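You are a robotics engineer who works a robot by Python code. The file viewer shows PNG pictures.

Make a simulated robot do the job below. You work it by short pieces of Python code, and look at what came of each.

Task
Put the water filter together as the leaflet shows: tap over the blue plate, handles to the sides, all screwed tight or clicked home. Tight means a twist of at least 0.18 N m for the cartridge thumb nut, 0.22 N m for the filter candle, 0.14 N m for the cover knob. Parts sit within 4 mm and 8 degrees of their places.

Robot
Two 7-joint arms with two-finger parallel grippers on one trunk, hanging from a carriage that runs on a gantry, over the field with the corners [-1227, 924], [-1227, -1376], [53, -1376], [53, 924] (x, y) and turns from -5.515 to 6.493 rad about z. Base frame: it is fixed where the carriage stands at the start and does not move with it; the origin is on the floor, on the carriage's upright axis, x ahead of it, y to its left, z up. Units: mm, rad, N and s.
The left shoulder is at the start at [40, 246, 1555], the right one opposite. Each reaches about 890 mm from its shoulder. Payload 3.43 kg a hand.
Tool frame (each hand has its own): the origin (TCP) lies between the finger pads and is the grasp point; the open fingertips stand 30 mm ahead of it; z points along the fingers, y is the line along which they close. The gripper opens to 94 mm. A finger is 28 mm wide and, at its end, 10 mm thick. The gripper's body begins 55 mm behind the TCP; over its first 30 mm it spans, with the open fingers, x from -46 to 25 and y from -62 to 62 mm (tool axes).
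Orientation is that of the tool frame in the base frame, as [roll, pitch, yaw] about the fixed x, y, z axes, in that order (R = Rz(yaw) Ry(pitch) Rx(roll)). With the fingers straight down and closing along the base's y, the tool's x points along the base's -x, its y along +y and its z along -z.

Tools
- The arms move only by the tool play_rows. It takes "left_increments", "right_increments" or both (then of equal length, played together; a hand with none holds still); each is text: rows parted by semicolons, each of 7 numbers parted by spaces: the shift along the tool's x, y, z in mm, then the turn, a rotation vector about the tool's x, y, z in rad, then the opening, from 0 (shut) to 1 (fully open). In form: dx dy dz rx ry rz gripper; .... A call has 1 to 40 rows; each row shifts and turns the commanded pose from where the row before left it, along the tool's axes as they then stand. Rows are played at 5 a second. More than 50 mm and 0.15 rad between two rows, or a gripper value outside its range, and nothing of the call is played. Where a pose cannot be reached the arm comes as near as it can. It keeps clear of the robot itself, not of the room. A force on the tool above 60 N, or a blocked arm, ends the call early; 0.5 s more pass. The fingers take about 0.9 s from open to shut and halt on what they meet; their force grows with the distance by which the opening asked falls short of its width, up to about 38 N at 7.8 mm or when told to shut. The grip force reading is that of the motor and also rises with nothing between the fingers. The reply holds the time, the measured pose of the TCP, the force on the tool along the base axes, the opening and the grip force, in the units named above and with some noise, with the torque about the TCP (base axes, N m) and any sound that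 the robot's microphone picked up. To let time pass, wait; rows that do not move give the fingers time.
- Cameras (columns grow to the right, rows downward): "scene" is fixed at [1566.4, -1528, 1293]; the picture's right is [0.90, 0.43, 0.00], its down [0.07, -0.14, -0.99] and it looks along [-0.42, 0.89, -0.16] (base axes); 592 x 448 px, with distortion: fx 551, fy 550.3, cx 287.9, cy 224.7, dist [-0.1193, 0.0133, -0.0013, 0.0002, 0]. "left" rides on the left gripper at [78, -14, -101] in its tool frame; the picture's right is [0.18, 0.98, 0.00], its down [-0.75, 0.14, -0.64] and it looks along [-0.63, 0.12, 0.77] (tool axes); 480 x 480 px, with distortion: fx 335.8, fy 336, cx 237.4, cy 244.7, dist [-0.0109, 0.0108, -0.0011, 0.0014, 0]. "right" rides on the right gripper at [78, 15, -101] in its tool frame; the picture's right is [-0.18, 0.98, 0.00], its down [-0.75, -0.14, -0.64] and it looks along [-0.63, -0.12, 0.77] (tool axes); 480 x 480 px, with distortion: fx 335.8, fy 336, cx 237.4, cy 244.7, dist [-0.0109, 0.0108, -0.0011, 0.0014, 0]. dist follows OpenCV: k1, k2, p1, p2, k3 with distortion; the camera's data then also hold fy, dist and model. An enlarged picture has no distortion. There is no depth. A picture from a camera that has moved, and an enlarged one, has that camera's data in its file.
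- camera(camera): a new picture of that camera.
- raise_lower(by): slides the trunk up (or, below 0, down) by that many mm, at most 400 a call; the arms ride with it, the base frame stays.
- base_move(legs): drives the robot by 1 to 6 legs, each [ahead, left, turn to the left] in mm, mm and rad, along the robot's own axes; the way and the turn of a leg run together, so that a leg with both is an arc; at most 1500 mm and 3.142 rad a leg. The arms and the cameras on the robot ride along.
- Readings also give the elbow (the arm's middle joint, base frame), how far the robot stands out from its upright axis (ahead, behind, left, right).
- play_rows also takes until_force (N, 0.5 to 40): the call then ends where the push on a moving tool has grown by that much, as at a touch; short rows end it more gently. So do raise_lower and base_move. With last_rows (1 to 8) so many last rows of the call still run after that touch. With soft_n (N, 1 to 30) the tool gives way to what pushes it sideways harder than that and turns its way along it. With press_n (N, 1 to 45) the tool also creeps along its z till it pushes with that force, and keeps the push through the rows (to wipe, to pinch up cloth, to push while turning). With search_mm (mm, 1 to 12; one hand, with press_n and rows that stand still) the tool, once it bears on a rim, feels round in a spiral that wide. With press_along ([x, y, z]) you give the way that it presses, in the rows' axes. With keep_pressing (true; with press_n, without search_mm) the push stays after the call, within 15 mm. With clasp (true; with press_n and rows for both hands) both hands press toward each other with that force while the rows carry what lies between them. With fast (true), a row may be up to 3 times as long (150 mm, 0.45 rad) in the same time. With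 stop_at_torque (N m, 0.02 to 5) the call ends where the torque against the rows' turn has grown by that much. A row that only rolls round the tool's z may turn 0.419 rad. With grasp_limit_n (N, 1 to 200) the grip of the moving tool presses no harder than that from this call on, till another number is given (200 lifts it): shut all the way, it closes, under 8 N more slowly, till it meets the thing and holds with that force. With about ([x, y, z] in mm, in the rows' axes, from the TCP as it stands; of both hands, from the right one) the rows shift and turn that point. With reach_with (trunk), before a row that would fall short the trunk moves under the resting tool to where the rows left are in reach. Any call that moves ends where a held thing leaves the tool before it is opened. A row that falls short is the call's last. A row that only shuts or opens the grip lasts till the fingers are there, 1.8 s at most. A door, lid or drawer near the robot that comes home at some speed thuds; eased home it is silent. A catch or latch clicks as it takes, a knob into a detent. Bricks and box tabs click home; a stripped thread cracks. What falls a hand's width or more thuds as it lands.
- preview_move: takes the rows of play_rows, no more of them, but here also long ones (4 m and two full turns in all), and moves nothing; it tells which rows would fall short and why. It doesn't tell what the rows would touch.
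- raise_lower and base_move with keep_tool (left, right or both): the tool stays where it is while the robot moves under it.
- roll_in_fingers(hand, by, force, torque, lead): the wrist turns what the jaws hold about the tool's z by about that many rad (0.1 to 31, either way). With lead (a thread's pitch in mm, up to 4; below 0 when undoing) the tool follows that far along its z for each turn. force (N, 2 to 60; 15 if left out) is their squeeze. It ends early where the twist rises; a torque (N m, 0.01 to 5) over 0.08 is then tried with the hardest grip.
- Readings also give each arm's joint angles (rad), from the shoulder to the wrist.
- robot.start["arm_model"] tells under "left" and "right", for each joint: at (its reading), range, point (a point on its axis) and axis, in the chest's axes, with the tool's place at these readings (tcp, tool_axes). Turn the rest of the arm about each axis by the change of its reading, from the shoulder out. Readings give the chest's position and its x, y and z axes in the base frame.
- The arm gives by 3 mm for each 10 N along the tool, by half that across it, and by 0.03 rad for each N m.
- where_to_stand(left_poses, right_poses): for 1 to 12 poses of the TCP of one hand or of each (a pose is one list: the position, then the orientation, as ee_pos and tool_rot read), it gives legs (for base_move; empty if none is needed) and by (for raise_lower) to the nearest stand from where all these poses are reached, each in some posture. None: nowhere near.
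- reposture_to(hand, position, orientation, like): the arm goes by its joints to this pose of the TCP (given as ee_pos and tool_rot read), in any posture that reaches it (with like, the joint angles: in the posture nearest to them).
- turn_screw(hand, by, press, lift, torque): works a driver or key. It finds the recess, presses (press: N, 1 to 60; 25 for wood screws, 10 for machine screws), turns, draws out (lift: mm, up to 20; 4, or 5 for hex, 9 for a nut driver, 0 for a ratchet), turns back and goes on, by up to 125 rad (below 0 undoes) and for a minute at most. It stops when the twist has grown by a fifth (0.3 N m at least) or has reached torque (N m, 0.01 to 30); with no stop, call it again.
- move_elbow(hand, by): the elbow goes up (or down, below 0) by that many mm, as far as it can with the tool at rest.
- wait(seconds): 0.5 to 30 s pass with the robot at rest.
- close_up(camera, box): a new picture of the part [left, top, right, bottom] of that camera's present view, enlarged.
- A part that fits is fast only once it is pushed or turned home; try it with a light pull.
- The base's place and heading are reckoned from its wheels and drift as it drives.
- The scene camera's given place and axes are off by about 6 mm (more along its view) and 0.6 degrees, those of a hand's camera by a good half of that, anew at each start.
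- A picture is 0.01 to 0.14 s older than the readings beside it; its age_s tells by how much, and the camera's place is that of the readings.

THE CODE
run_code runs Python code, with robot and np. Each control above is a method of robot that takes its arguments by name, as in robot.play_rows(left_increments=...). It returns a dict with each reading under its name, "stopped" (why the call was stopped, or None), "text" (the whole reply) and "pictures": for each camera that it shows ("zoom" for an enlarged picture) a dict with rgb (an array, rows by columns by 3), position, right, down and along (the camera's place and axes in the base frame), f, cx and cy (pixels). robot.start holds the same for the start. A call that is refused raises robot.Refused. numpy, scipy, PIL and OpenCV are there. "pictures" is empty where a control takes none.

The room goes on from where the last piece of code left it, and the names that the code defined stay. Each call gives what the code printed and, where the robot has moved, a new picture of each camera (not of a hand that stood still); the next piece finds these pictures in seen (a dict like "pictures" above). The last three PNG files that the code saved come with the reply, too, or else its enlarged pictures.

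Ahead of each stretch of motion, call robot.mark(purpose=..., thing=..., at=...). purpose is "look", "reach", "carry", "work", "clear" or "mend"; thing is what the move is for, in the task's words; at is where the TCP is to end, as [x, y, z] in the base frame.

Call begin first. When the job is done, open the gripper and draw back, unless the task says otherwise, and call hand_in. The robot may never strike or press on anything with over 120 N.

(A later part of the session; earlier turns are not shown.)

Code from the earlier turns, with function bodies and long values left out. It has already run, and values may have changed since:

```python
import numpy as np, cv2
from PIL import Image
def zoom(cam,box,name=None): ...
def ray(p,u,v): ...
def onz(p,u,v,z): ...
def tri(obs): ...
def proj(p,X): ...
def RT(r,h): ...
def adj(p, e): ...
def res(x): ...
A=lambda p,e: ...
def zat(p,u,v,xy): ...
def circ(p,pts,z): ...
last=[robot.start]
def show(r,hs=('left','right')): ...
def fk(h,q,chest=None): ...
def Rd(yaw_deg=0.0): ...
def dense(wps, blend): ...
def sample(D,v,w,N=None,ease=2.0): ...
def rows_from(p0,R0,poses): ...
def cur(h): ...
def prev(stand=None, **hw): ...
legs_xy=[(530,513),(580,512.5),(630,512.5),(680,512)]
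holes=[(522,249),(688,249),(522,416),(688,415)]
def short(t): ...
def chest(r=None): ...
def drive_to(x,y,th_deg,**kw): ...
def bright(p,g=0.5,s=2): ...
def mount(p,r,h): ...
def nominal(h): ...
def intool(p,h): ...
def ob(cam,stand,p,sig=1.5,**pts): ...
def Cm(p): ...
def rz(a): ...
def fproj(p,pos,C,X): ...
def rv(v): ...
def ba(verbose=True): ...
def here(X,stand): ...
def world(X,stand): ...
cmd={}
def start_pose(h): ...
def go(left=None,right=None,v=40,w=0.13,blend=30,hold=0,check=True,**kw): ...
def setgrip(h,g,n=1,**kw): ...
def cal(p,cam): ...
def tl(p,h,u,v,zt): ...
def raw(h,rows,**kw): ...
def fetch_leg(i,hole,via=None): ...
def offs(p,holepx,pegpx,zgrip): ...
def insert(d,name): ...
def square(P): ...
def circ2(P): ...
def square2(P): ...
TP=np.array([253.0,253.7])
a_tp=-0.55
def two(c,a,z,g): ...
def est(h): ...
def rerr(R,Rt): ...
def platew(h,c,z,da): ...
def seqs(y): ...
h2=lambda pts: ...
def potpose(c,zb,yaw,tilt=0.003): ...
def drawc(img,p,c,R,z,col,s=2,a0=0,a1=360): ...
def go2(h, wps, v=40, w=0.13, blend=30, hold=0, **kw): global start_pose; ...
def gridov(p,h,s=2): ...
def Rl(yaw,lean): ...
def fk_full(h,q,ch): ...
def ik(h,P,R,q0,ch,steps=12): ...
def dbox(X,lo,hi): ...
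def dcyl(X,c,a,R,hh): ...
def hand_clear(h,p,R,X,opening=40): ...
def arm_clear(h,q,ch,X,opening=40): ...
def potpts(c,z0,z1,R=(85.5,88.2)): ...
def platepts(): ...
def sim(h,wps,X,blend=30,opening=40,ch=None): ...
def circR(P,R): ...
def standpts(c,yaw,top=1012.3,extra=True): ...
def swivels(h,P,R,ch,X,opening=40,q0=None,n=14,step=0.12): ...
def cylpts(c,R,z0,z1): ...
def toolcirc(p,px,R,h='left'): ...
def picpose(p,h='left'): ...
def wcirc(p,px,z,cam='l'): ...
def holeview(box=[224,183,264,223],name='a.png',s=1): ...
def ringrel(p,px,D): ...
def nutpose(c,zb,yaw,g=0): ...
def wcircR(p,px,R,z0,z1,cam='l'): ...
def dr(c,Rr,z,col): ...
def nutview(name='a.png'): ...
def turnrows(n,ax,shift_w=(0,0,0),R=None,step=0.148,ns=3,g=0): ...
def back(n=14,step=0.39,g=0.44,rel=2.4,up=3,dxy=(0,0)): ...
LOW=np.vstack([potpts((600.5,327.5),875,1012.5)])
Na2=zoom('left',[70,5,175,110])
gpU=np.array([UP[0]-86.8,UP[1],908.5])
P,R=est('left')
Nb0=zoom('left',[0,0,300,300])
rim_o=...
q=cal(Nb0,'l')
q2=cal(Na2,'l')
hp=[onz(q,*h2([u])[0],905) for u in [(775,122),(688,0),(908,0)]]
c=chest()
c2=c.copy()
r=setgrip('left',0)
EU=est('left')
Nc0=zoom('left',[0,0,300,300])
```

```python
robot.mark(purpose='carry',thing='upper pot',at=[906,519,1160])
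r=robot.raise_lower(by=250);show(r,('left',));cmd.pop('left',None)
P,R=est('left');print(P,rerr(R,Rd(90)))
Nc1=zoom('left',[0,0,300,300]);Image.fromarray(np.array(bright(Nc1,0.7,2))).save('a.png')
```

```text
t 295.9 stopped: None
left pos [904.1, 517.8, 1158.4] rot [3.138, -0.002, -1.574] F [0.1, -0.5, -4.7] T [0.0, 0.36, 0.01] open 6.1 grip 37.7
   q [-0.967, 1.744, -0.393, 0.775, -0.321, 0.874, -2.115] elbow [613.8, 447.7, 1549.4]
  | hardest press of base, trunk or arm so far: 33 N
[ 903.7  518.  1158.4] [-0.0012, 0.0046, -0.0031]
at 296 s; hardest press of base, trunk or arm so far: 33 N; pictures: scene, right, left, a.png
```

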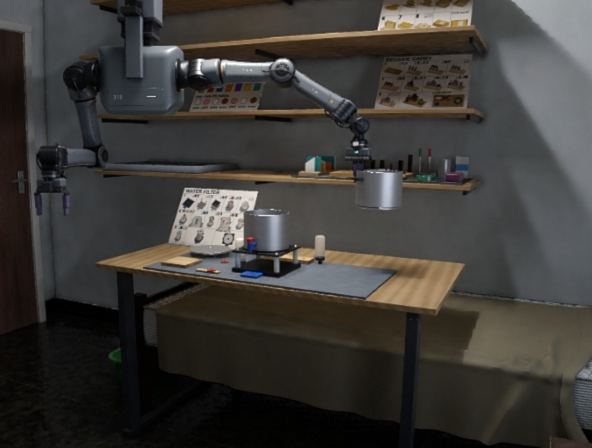

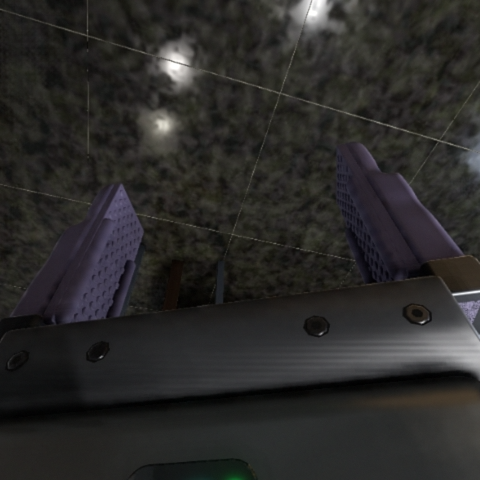

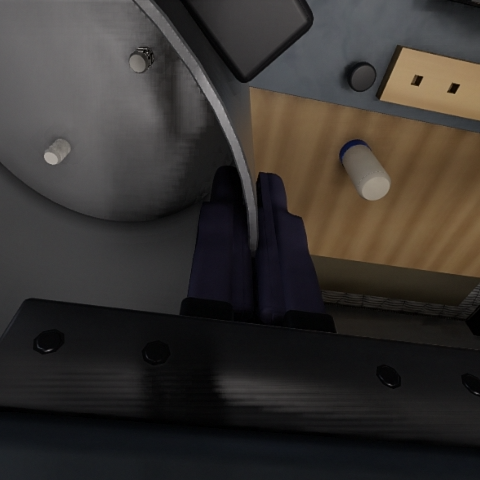

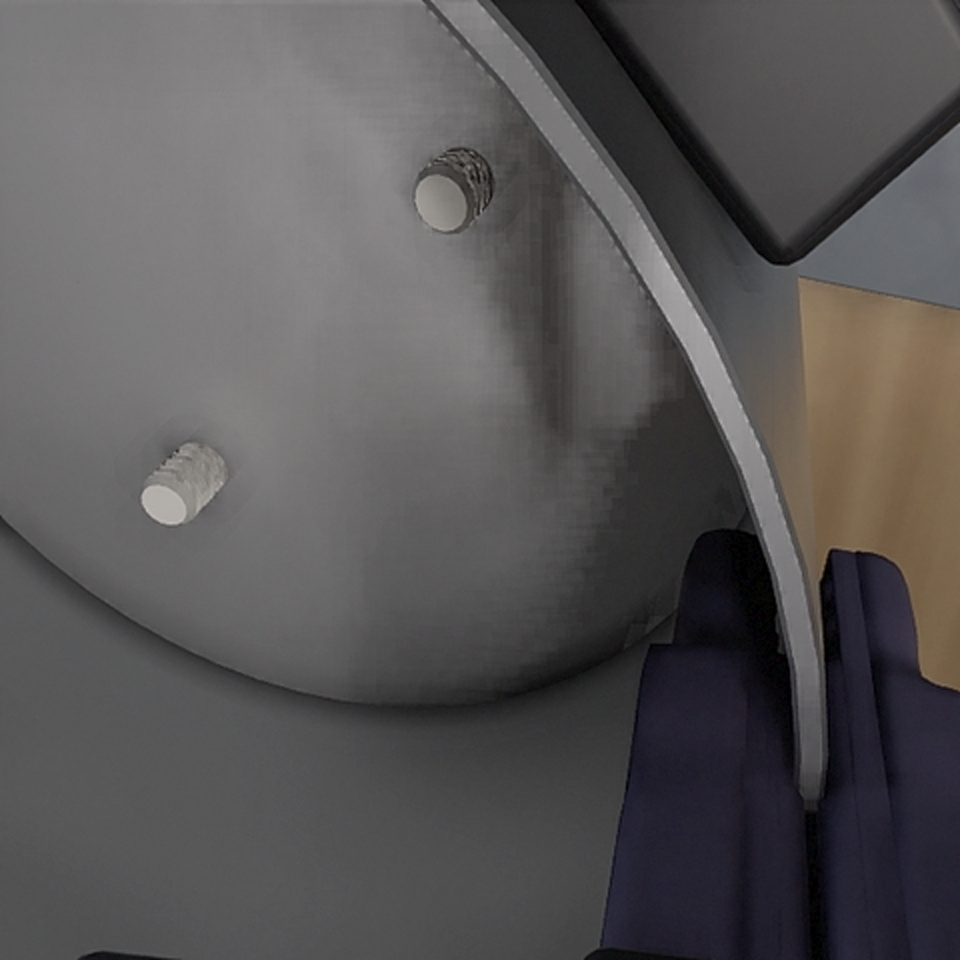

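```python
sA0=tl(Nc0,'left',*h2([(435,202)])[0],91.6);sB0=tl(Nc0,'left',*h2([(157,505)])[0],91.6)
sA=tl(Nc1,'left',*h2([(441,203)])[0],92.0);sB=tl(Nc1,'left',*h2([(164,505)])[0],92.6)
print(sA0,sB0,(sA0+sB0)/2,np.linalg.norm(sA0-sB0));print(sA,sB,(sA+sB)/2,np.linalg.norm(sA-sB))
flo=[(0,520),(100,600),(200,660),(320,698),(420,705),(520,690),(620,650)]
print(toolcirc(Nc1,h2(flo),85.5))
d=sB-sA;azt=np.degrees(np.arctan2(d[1],d[0]));print(azt,np.degrees(np.arctan2(*(Rd(90)@d)[[1,0]])))
Lk=zoom('scene',[236,200,300,232]);Image.fromarray(np.array(bright(Lk,0.8,2))).save('a.png')
Uk=zoom('scene',[345,160,415,220]);Image.fromarray(np.array(bright(Uk,0.8,2))).save('b.png')
```

```text
[ 30.2 -61.3  91.6] [ -32.1 -113.7   91.6] [ -1.  -87.5  91.6] 81.46479969501219
[ 30.1 -60.4  92. ] [ -32.5 -112.9   92.6] [ -1.2 -86.7  92.3] 81.69600602952063
(array([ -1.6, -87.3, 109.7]), np.float64(0.6799305485747027))
-140.00073116707398 50.00073116707398
at 296 s; hardest press of base, trunk or arm so far: 33 N; pictures: a.png, b.png
```

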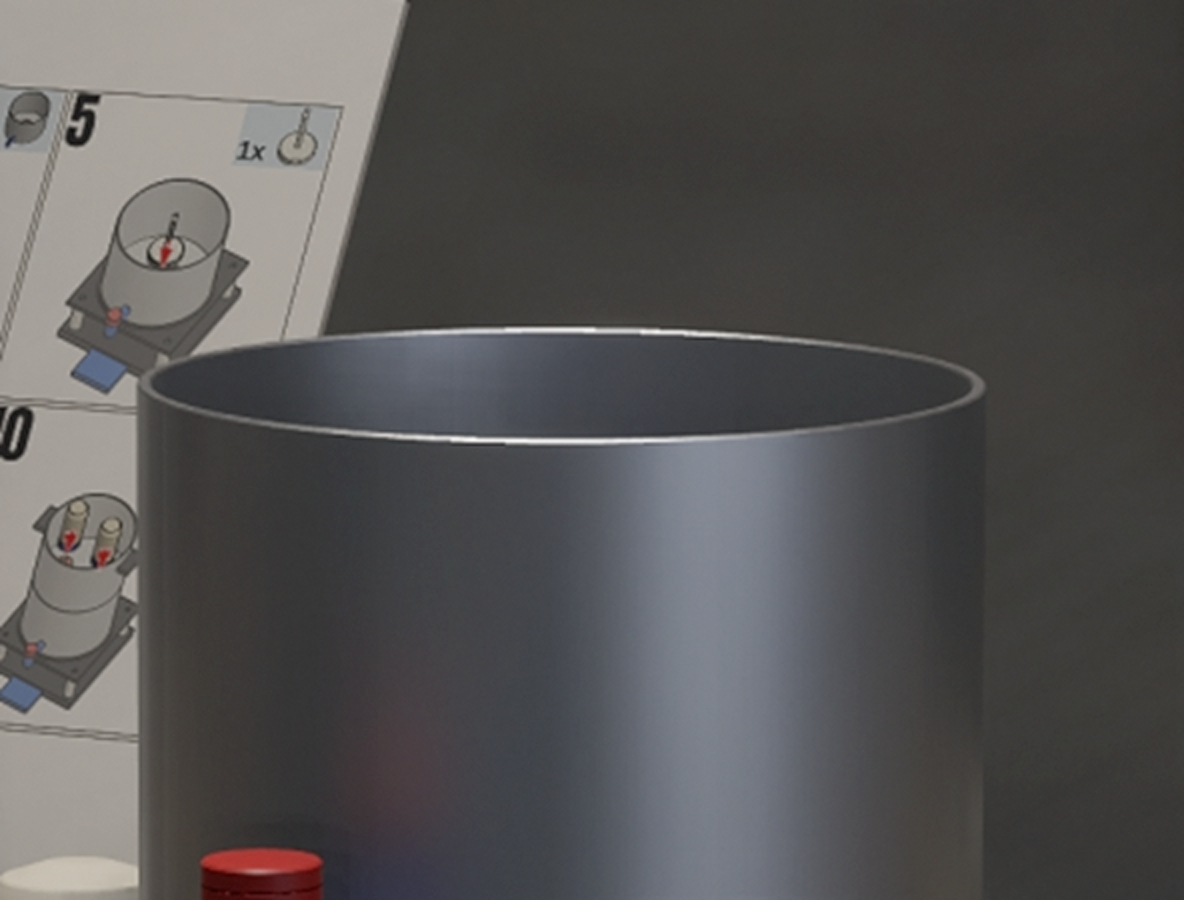

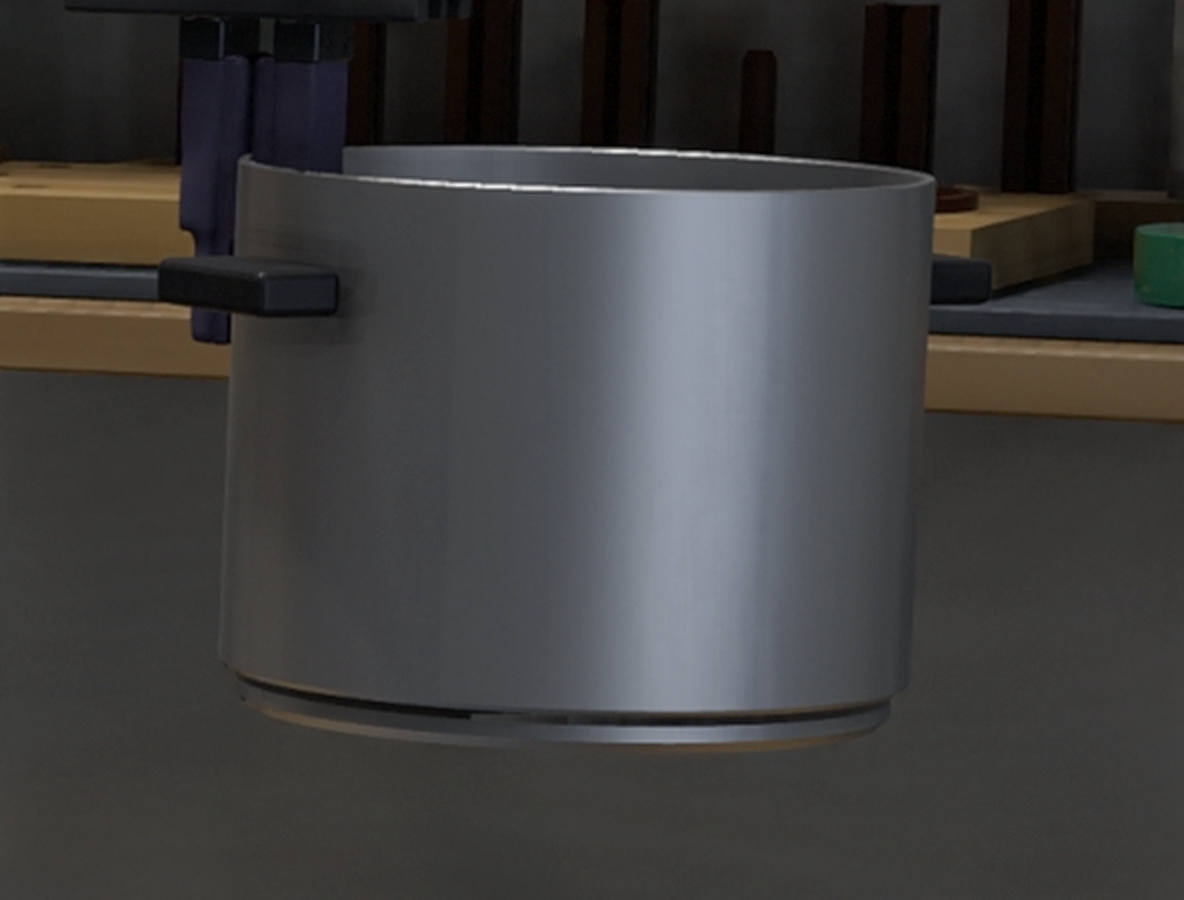

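```python
UB=np.array([-1.3,-86.5,120.7])
def upose(c,zb,yaw=39.7,g=0,th=0.009):
    R=Rd(yaw)@rv(np.array([th,0,0]));return (np.array([c[0],c[1],zb])-R@UB,R,g)
LC=np.array([601.0,328.0])
wps=[upose((800,425),1042,66),upose(LC,1040),upose(LC,1023)]
print([w_[0] for w_ in wps]);print(prev(None,left=wps))
robot.mark(purpose='carry',thing='upper pot',at=list(map(float,upose(LC,1002.5)[0])))
r=go(left=wps,v=25,blend=12,hold=1)
P,R=est('left');print(P+R@UB,rerr(R,wps[-1][1]))
Nd0=zoom('left',[100,0,400,300]);Image.fromarray(np.array(bright(Nd0,0.7,2))).save('a.png')
Lk2=zoom('scene',[236,190,300,232]);Image.fromarray(np.array(bright(Lk2,0.8,2))).save('b.png')
```

```text
[array([ 719.5,  459.4, 1161.9]), array([ 544.1,  394.6, 1159.9]), array([ 544.1,  394.6, 1142.9])]
every row is in reach
rows 19
t 299.9 stopped: None
left pos [547.2, 394.0, 1143.3] rot [-3.131, 0.002, -2.442] F [1.0, 1.4, -4.4] T [0.29, 0.21, 0.01] open 6.1 grip 38.3
   q [-0.365, 2.143, -1.094, 2.32, -0.037, -0.223, -2.639] elbow [587.2, 417.5, 1693.4]
  | left joints allow a turn about the tool's z of: [0.349, -5.76]
  | hardest press of base, trunk or arm so far: 33 N
[ 604.5  327.9 1023.9] [-0.0002, -0.0024, 0.0053]
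at 300 s; hardest press of base, trunk or arm so far: 33 N; pictures: scene, left, a.png, b.png
```

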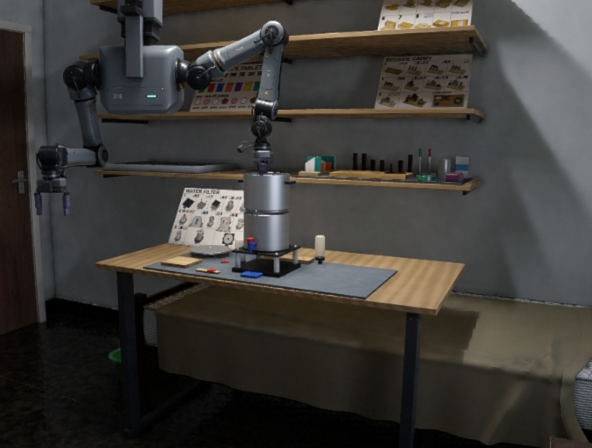

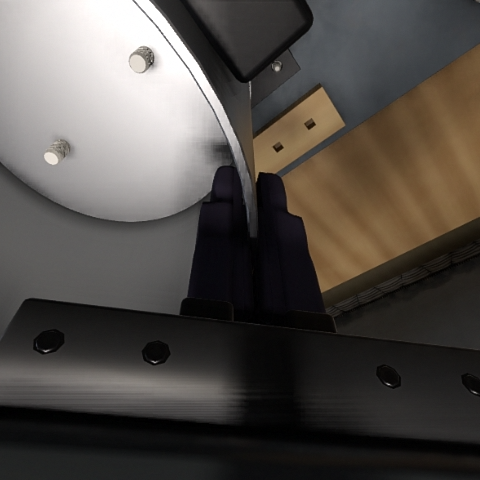

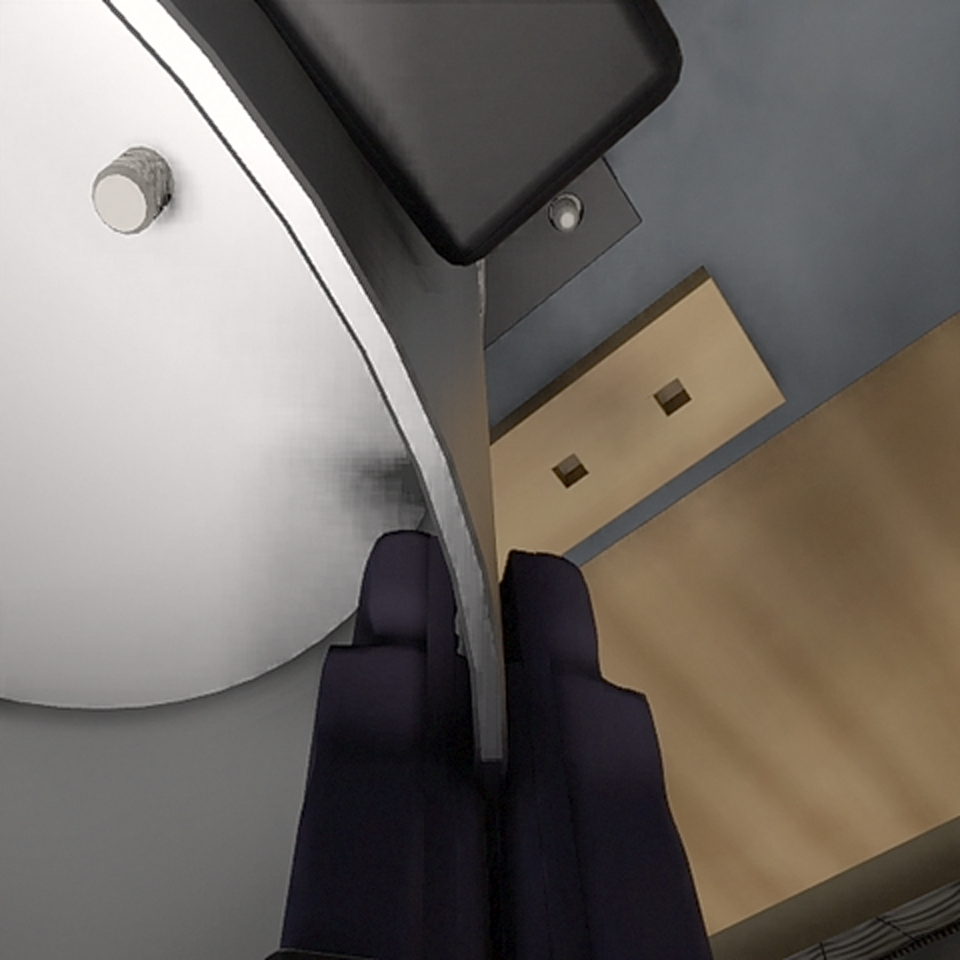

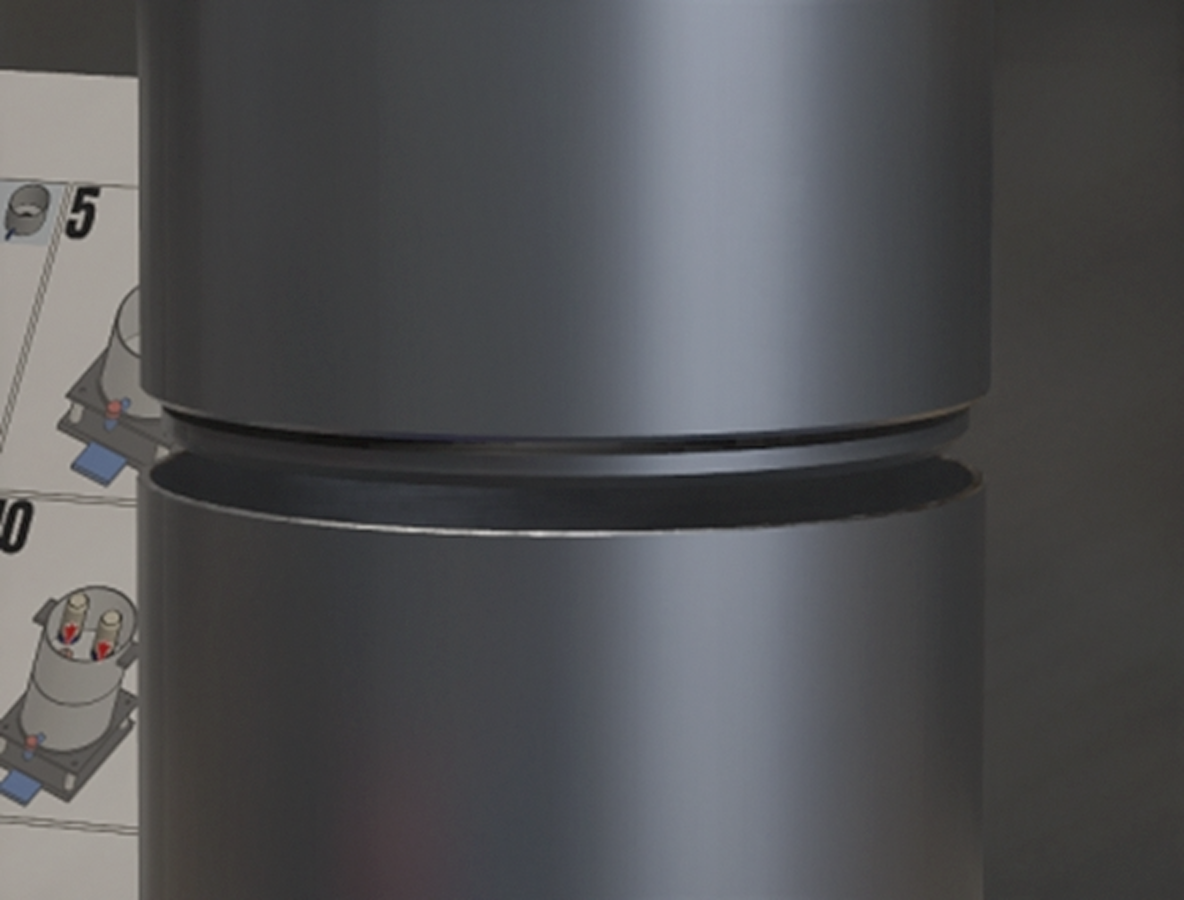

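```python
Nd1=zoom('left',[230,45,310,125]);Image.fromarray(np.array(bright(Nd1,0.7,2))).save('a.png')
print(TP,a_tp,legs_xy,holes)
```

```text
[253.  253.7] -0.55 [(530, 513), (580, 512.5), (630, 512.5), (680, 512)] [(522, 249), (688, 249), (522, 416), (688, 415)]
at 300 s; hardest press of base, trunk or arm so far: 33 N; pictures: a.png
```

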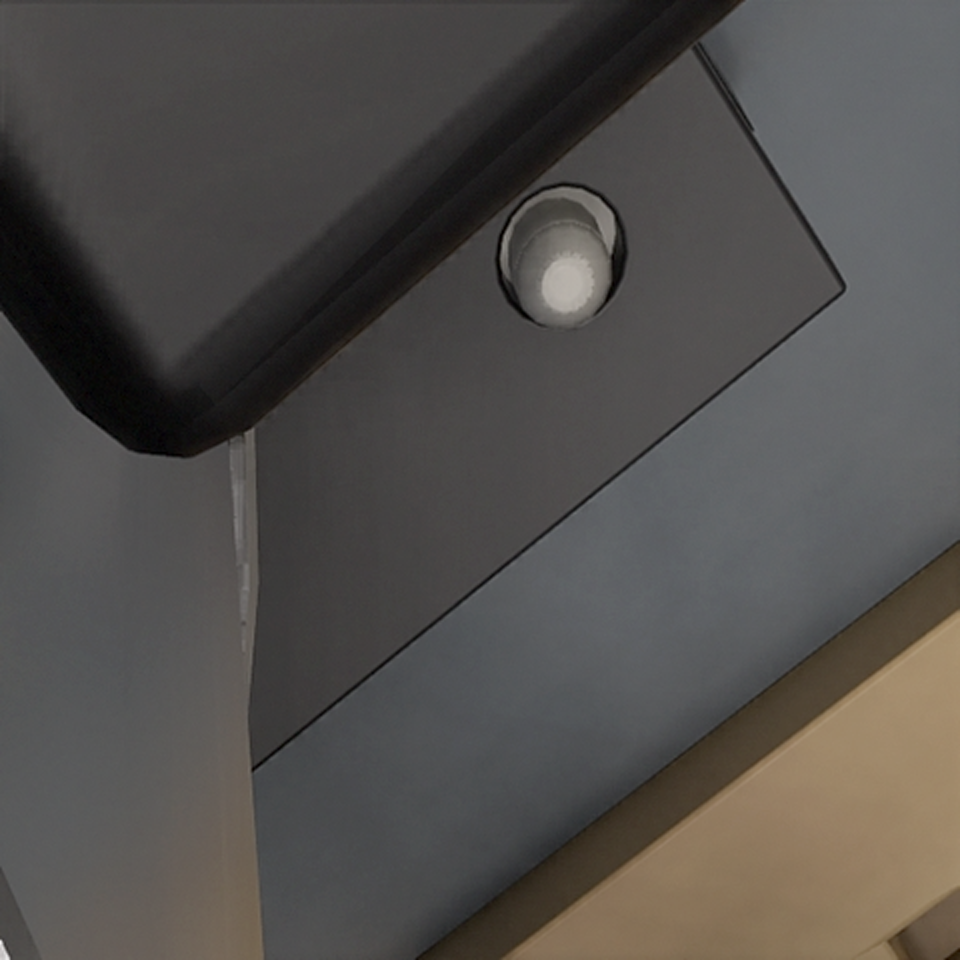

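```python
Nd2=zoom('left',[0,0,300,300]);Image.fromarray(np.array(bright(Nd2,1.2,2))).save('a.png')
Pp,Rp=picpose(Nd1);ub=Pp+Rp@UB;print('upper foot',ub)
q=cal(Nd1,'l')
for nm,pp,z in (('lower rim',[(255,430),(258,580),(252,660)],1012.5),('upper edge',[(229,440),(238,560),(246,680)],ub[2]+11)):
    for u in h2(pp):
        x=onz(q,*u,z);d=x[:2]-ub[:2];print(nm,x,round(np.linalg.norm(d),2),round(np.degrees(np.arctan2(d[1],d[0])),1))
print('peg top',onz(q,*h2([(567,285)])[0],879.5),'hole',wcirc(Nd1,h2([(497,260),(563,183),(627,250),(560,329)]),874.5),'corner',onz(q,*h2([(846,288)])[0],874.5),'basecorner',onz(q,*h2([(755,130)])[0],806.6))
print('peg cyl',wcirc(Nd1,h2([(514,272),(530,235),(565,220),(600,235),(612,272)]),876),'cam',q['position'])
```

```text
upper foot [ 604.2  327.9 1024.2]
lower rim [ 529.2  379.4 1012.5] 90.96 145.5
lower rim [ 533.7  385.4 1012.5] 90.96 140.8
lower rim [ 536.5  388.5 1012.5] 90.81 138.2
upper edge [ 527.2  374.3 1035.2] 89.83 148.9
upper edge [ 530.2  378.8 1035.2] 89.75 145.5
upper edge [ 533.4  383.4 1035.2] 89.96 141.9
peg top [521.5 414.5 879.5] hole (array([521. , 413.6]), np.float64(5.375644332583239), np.float64(0.05273791516158077)) corner [504.2 430.4 874.5] basecorner [504.8 431.5 806.6]
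peg cyl (array([521.6, 414.4]), np.float64(4.027013114940997), np.float64(0.04563780380490989)) cam [ 497.   332.  1241.1]
at 300 s; hardest press of base, trunk or arm so far: 33 N; pictures: a.png
```

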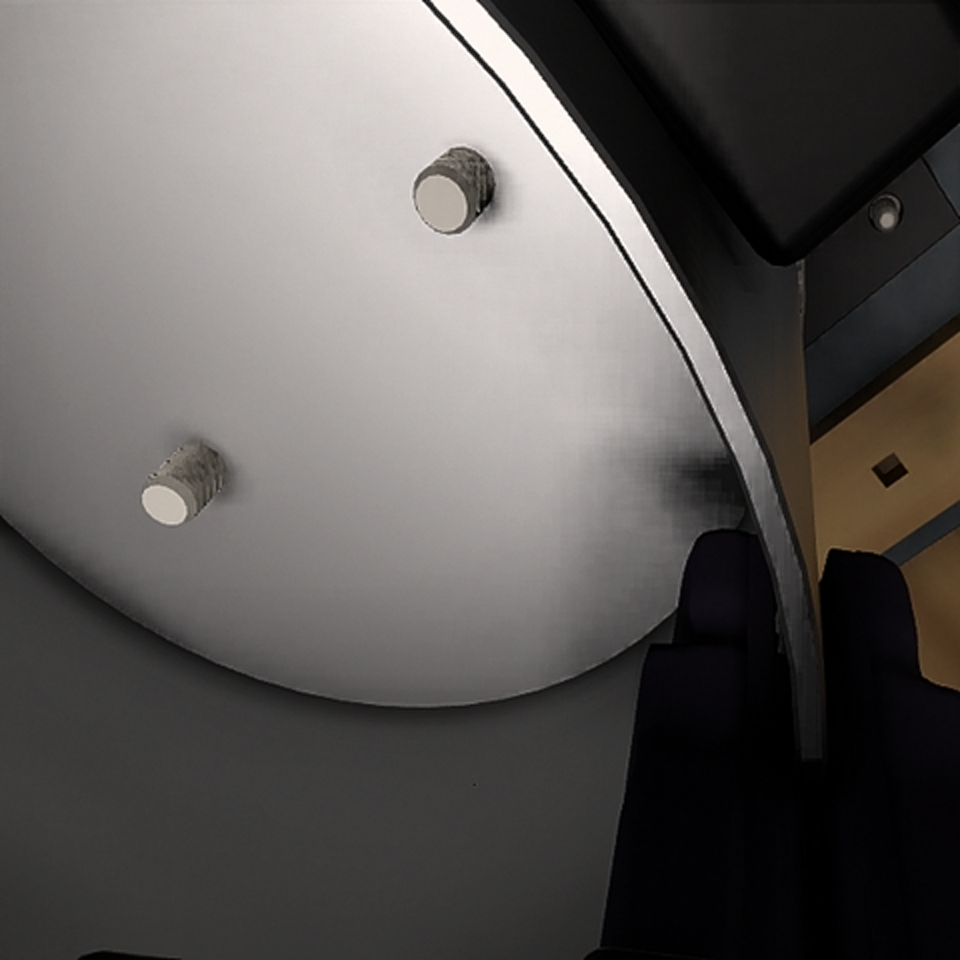

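```python
P,R=est('left');u0=P+R@UB;print(u0)
c0=cmd['left'];
r=go2('left',[(c0[0]+[-0.6,0.6,-13],c0[1],0)],v=5)
r=go2('left',[(c0[0]+[-0.6,0.6,-27],c0[1],0)],v=2,until_force=3)
P,R=est('left');print(P+R@UB,rerr(R,wps[-1][1]))
Lk3=zoom('scene',[236,190,300,232]);Image.fromarray(np.array(bright(Lk3,0.8,2))).save('a.png')
Sn2=zoom('scene',[228,236,304,284]);Image.fromarray(np.array(bright(Sn2,0.7,2))).save('b.png')
```

```text
[ 604.5  327.9 1023.9]
rows 5
t 301.9 stopped: None
left pos [546.6, 394.2, 1131.8] rot [-3.131, 0.002, -2.442] F [0.2, 0.4, -4.0] T [0.29, 0.24, 0.0] open 6.1 grip 38.5
   q [-0.375, 2.101, -1.082, 2.295, -0.047, -0.237, -2.646] elbow [594.2, 424.3, 1681.5]
  | left joints allow a turn about the tool's z of: [0.349, -5.76]
  | hardest press of base, trunk or arm so far: 33 N
rows 10
t 303.5 stopped: stopped in row 6 (left hand): the force on the tool changed by as much as was asked; the commanded pose now lies on the row's line, as far along as the tool got
left pos [545.5, 396.7, 1125.4] rot [-3.131, 0.002, -2.442] F [0.7, -0.3, -2.4] T [0.24, 0.2, 0.0] open 6.1 grip 38.1
   q [-0.379, 2.08, -1.077, 2.285, -0.051, -0.248, -2.653] elbow [597.3, 425.0, 1675.1]
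  | left joints allow a turn about the tool's z of: [0.349, -5.76]
  | hardest press of base, trunk or arm so far: 33 N
  | stopped in row 6 (left hand): the force on the tool changed by as much as was asked; the commanded pose now lies on the row's line, as far along as the tool got
[ 602.9  330.1 1005.7] [-0.0006, -0.0022, 0.0067]
at 304 s; hardest press of base, trunk or arm so far: 33 N; pictures: scene, left, a.png, b.png
```

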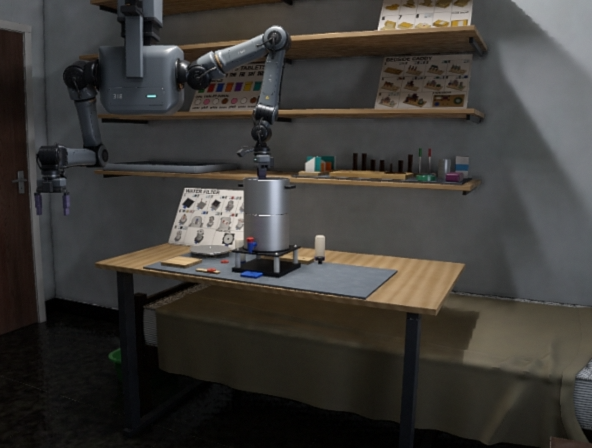

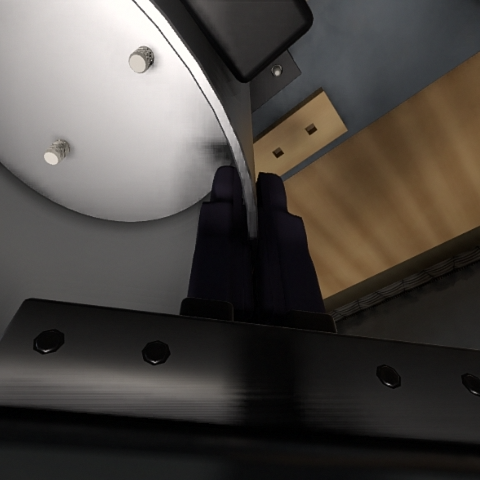

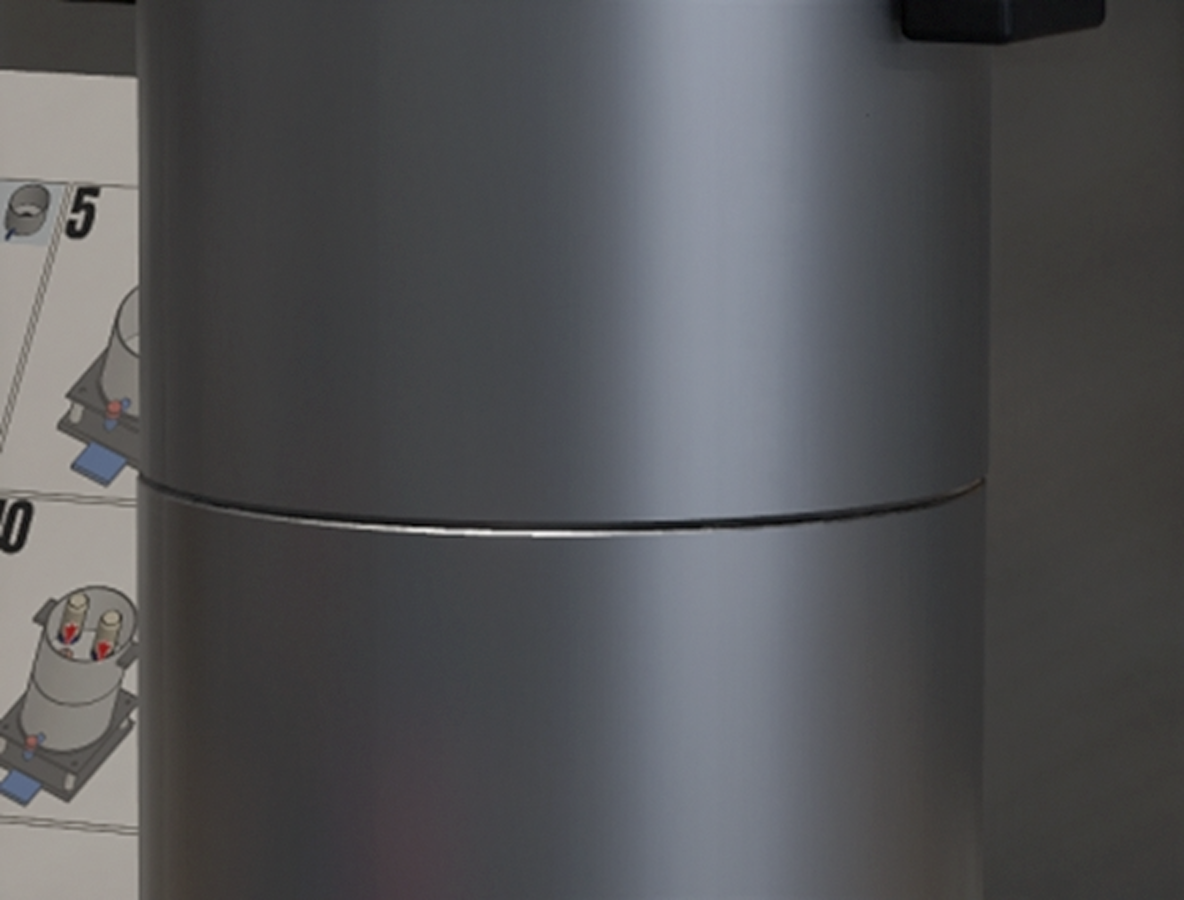

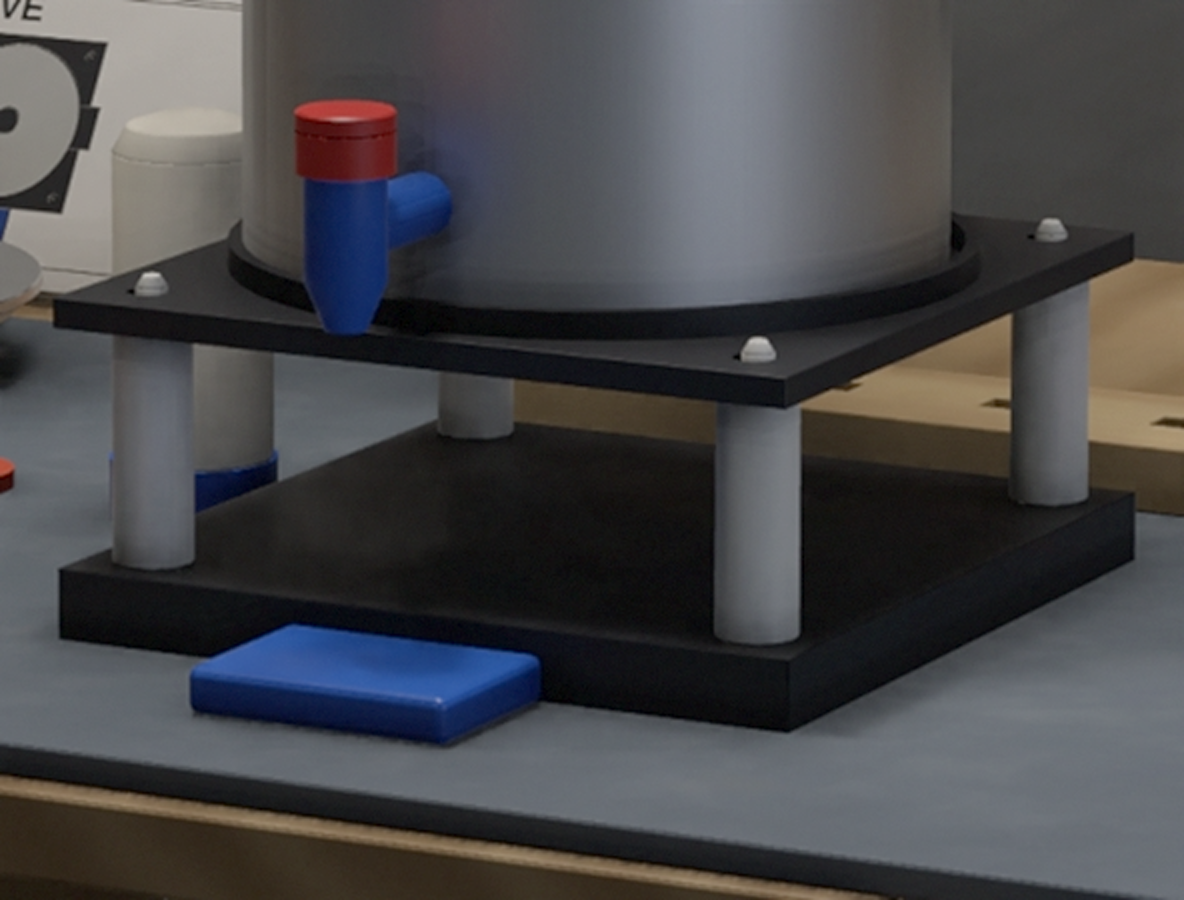

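```python
P,R=est('left');cmd['left']=(P,R);c1=(P.copy(),R.copy())
robot.mark(purpose='mend',thing='lower pot',at=list(map(float,P+[5,1.5,0])))
r=go2('left',[(P+[5,1.5,0],R,0)],v=1.5,hold=1,until_force=12)
P,R=est('left');print(P+R@UB,rerr(R,wps[-1][1]))
Lk4=zoom('scene',[236,190,300,232]);Image.fromarray(np.array(bright(Lk4,0.8,2))).save('a.png')
Sn3=zoom('scene',[228,236,304,284]);Image.fromarray(np.array(bright(Sn3,0.7,2))).save('b.png')
Nd3=zoom('left',[230,45,310,125]);Image.fromarray(np.array(bright(Nd3,0.7,2))).save('c.png')
```

```text
rows 7
t 305.1 stopped: None
left pos [550.3, 396.7, 1126.6] rot [-3.132, -0.004, -2.449] F [-2.4, -1.2, -3.5] T [0.2, 0.42, -0.14] open 6.1 grip 37.8
   q [-0.377, 2.087, -1.08, 2.271, -0.047, -0.223, -2.658] elbow [595.2, 423.8, 1678.3]
  | left joints allow a turn about the tool's z of: [0.349, -5.76]
  | hardest press of base, trunk or arm so far: 33 N
[ 606.8  329.1 1006.8] [-0.0028, 0.0028, -0.0002]
at 305 s; hardest press of base, trunk or arm so far: 33 N; pictures: scene, left, a.png, b.png, c.png
```

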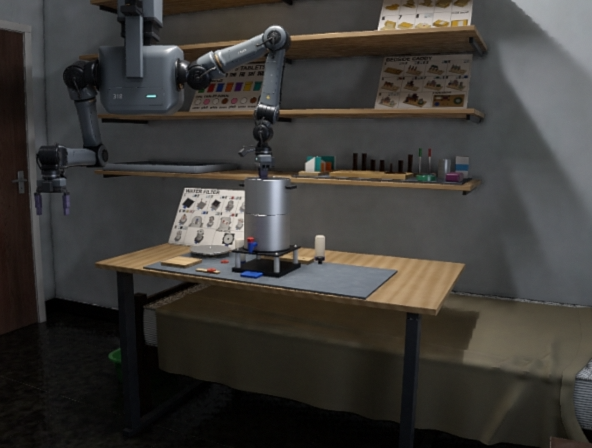

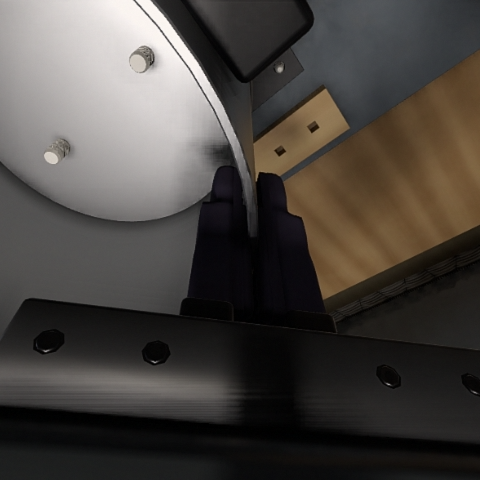

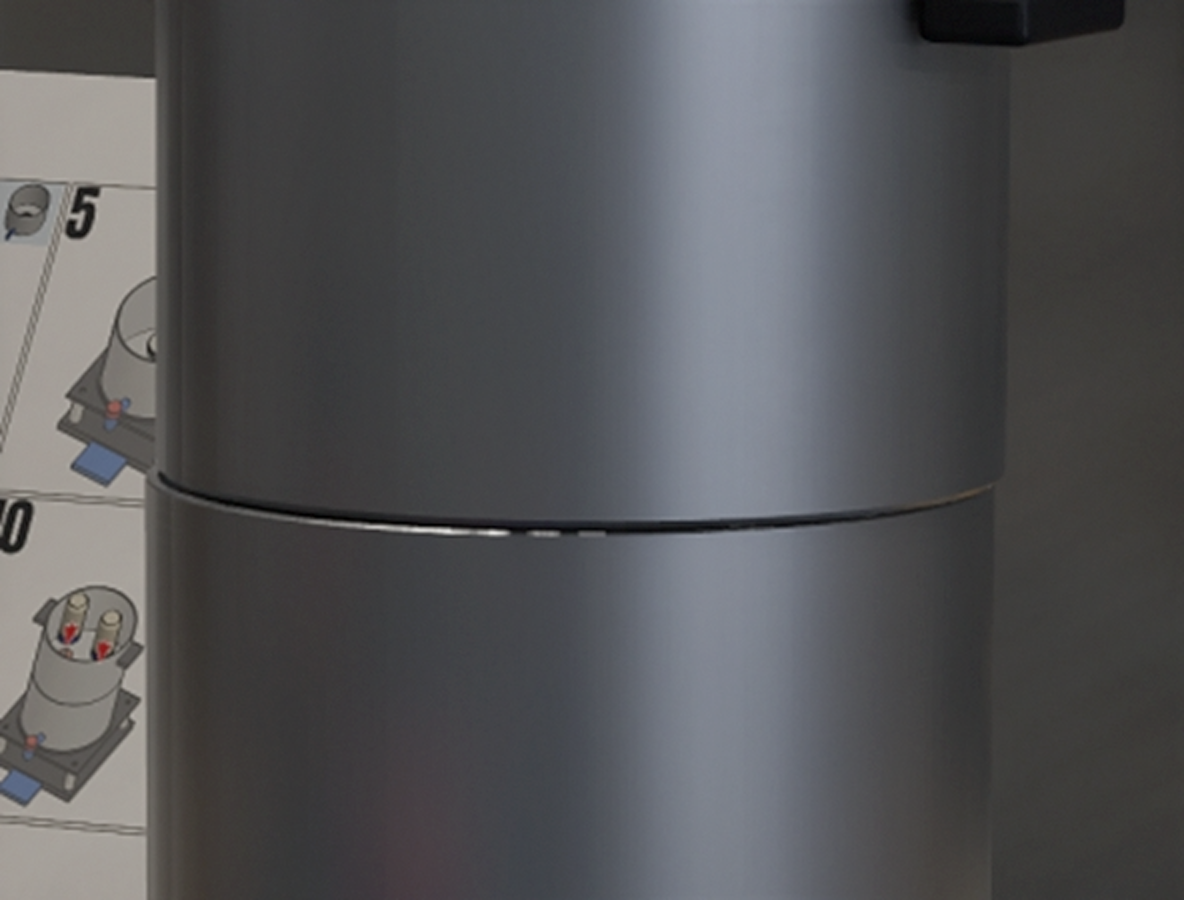

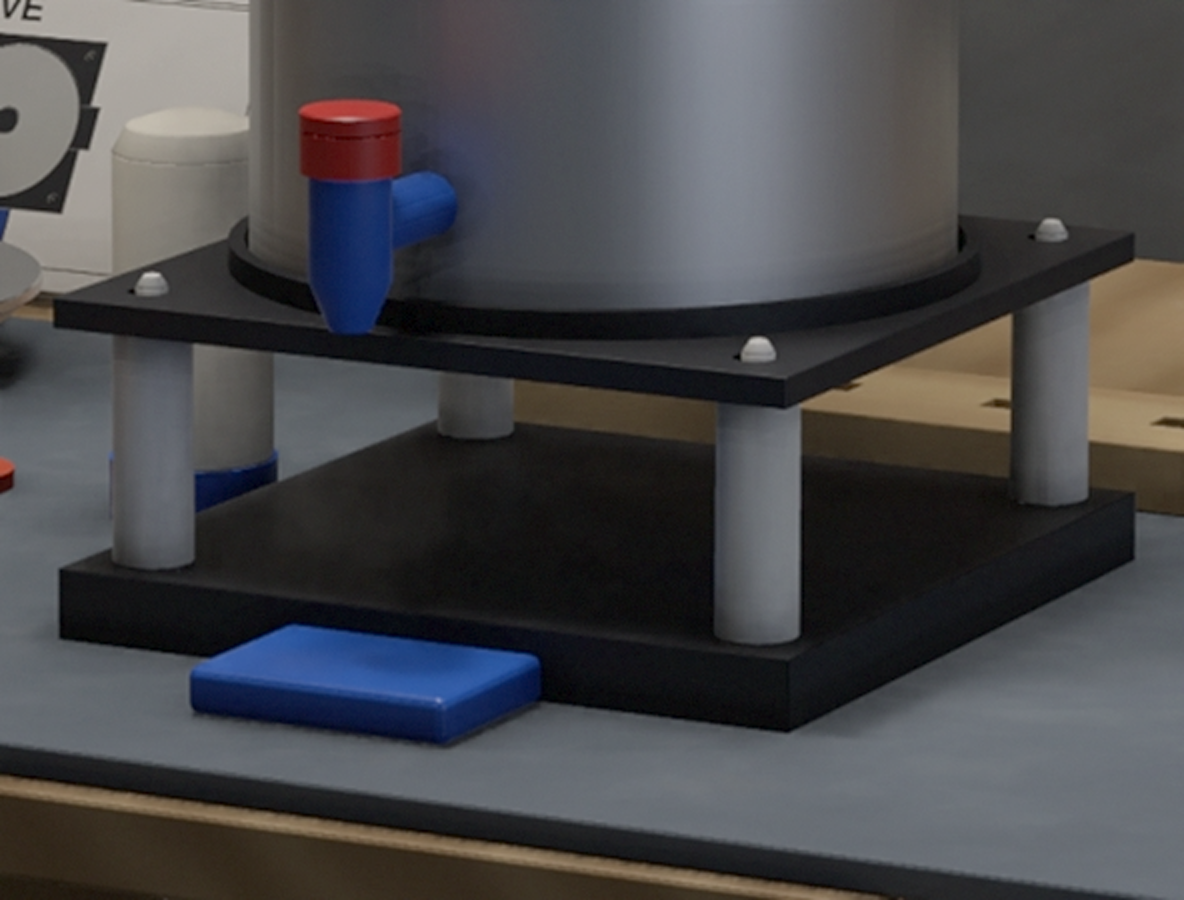

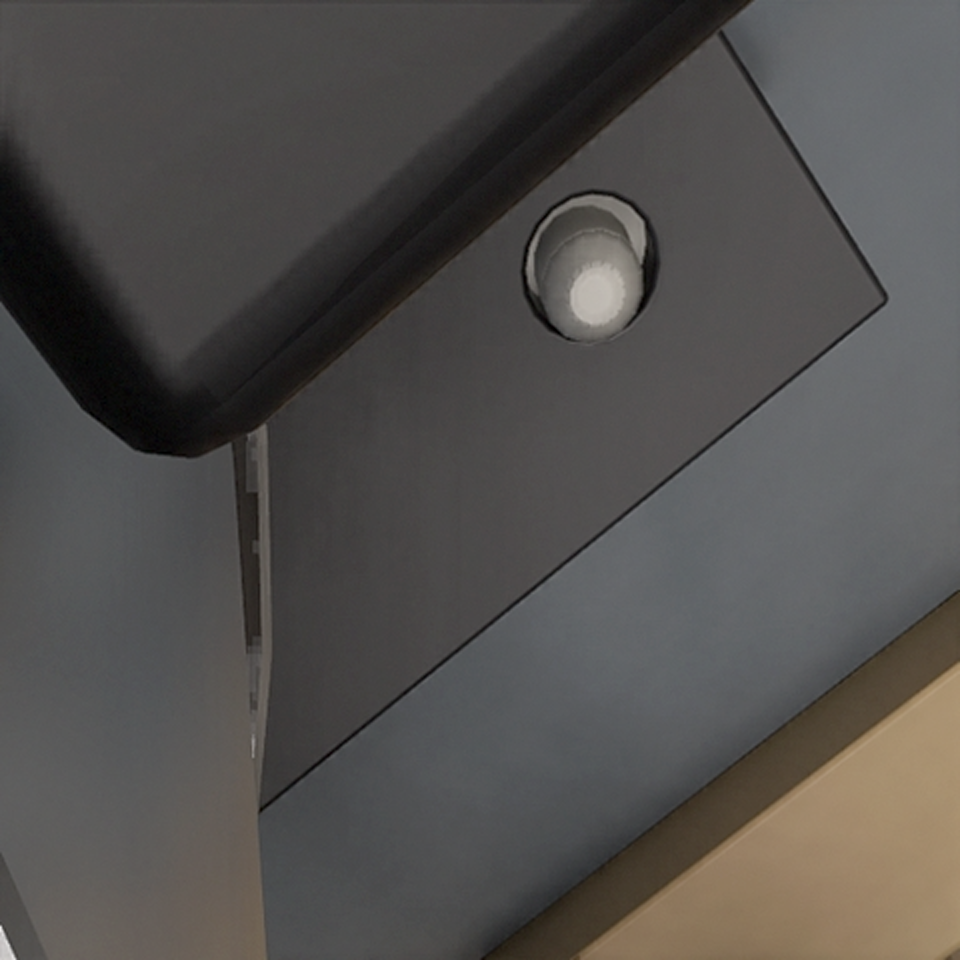

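```python
c2_=cmd['left']
r=go2('left',[(c2_[0]+[-2.0,4.0,0],c2_[1],0)],v=1.5,hold=1,until_force=12)
P,R=est('left');print(P+R@UB,rerr(R,wps[-1][1]))
Lk5=zoom('scene',[236,190,300,232]);Image.fromarray(np.array(bright(Lk5,0.8,2))).save('a.png')
Sn4=zoom('scene',[228,236,304,284]);Image.fromarray(np.array(bright(Sn4,0.7,2))).save('b.png')
Nd4=zoom('left',[230,45,310,125]);Image.fromarray(np.array(bright(Nd4,0.7,2))).save('c.png')
```

```text
rows 6
t 306.6 stopped: None
left pos [550.2, 398.8, 1126.3] rot [-3.129, -0.003, -2.448] F [-0.9, -2.7, -4.1] T [0.1, 0.29, -0.15] open 6.1 grip 38.0
   q [-0.377, 2.086, -1.098, 2.274, -0.026, -0.23, -2.67] elbow [595.4, 423.8, 1676.2]
  | left joints allow a turn about the tool's z of: [0.349, -5.76]
  | hardest press of base, trunk or arm so far: 33 N
[ 607.   332.4 1006.7] [-0.006, -0.0002, 0.001]
at 307 s; hardest press of base, trunk or arm so far: 33 N; pictures: scene, a.png, b.png, c.png
```

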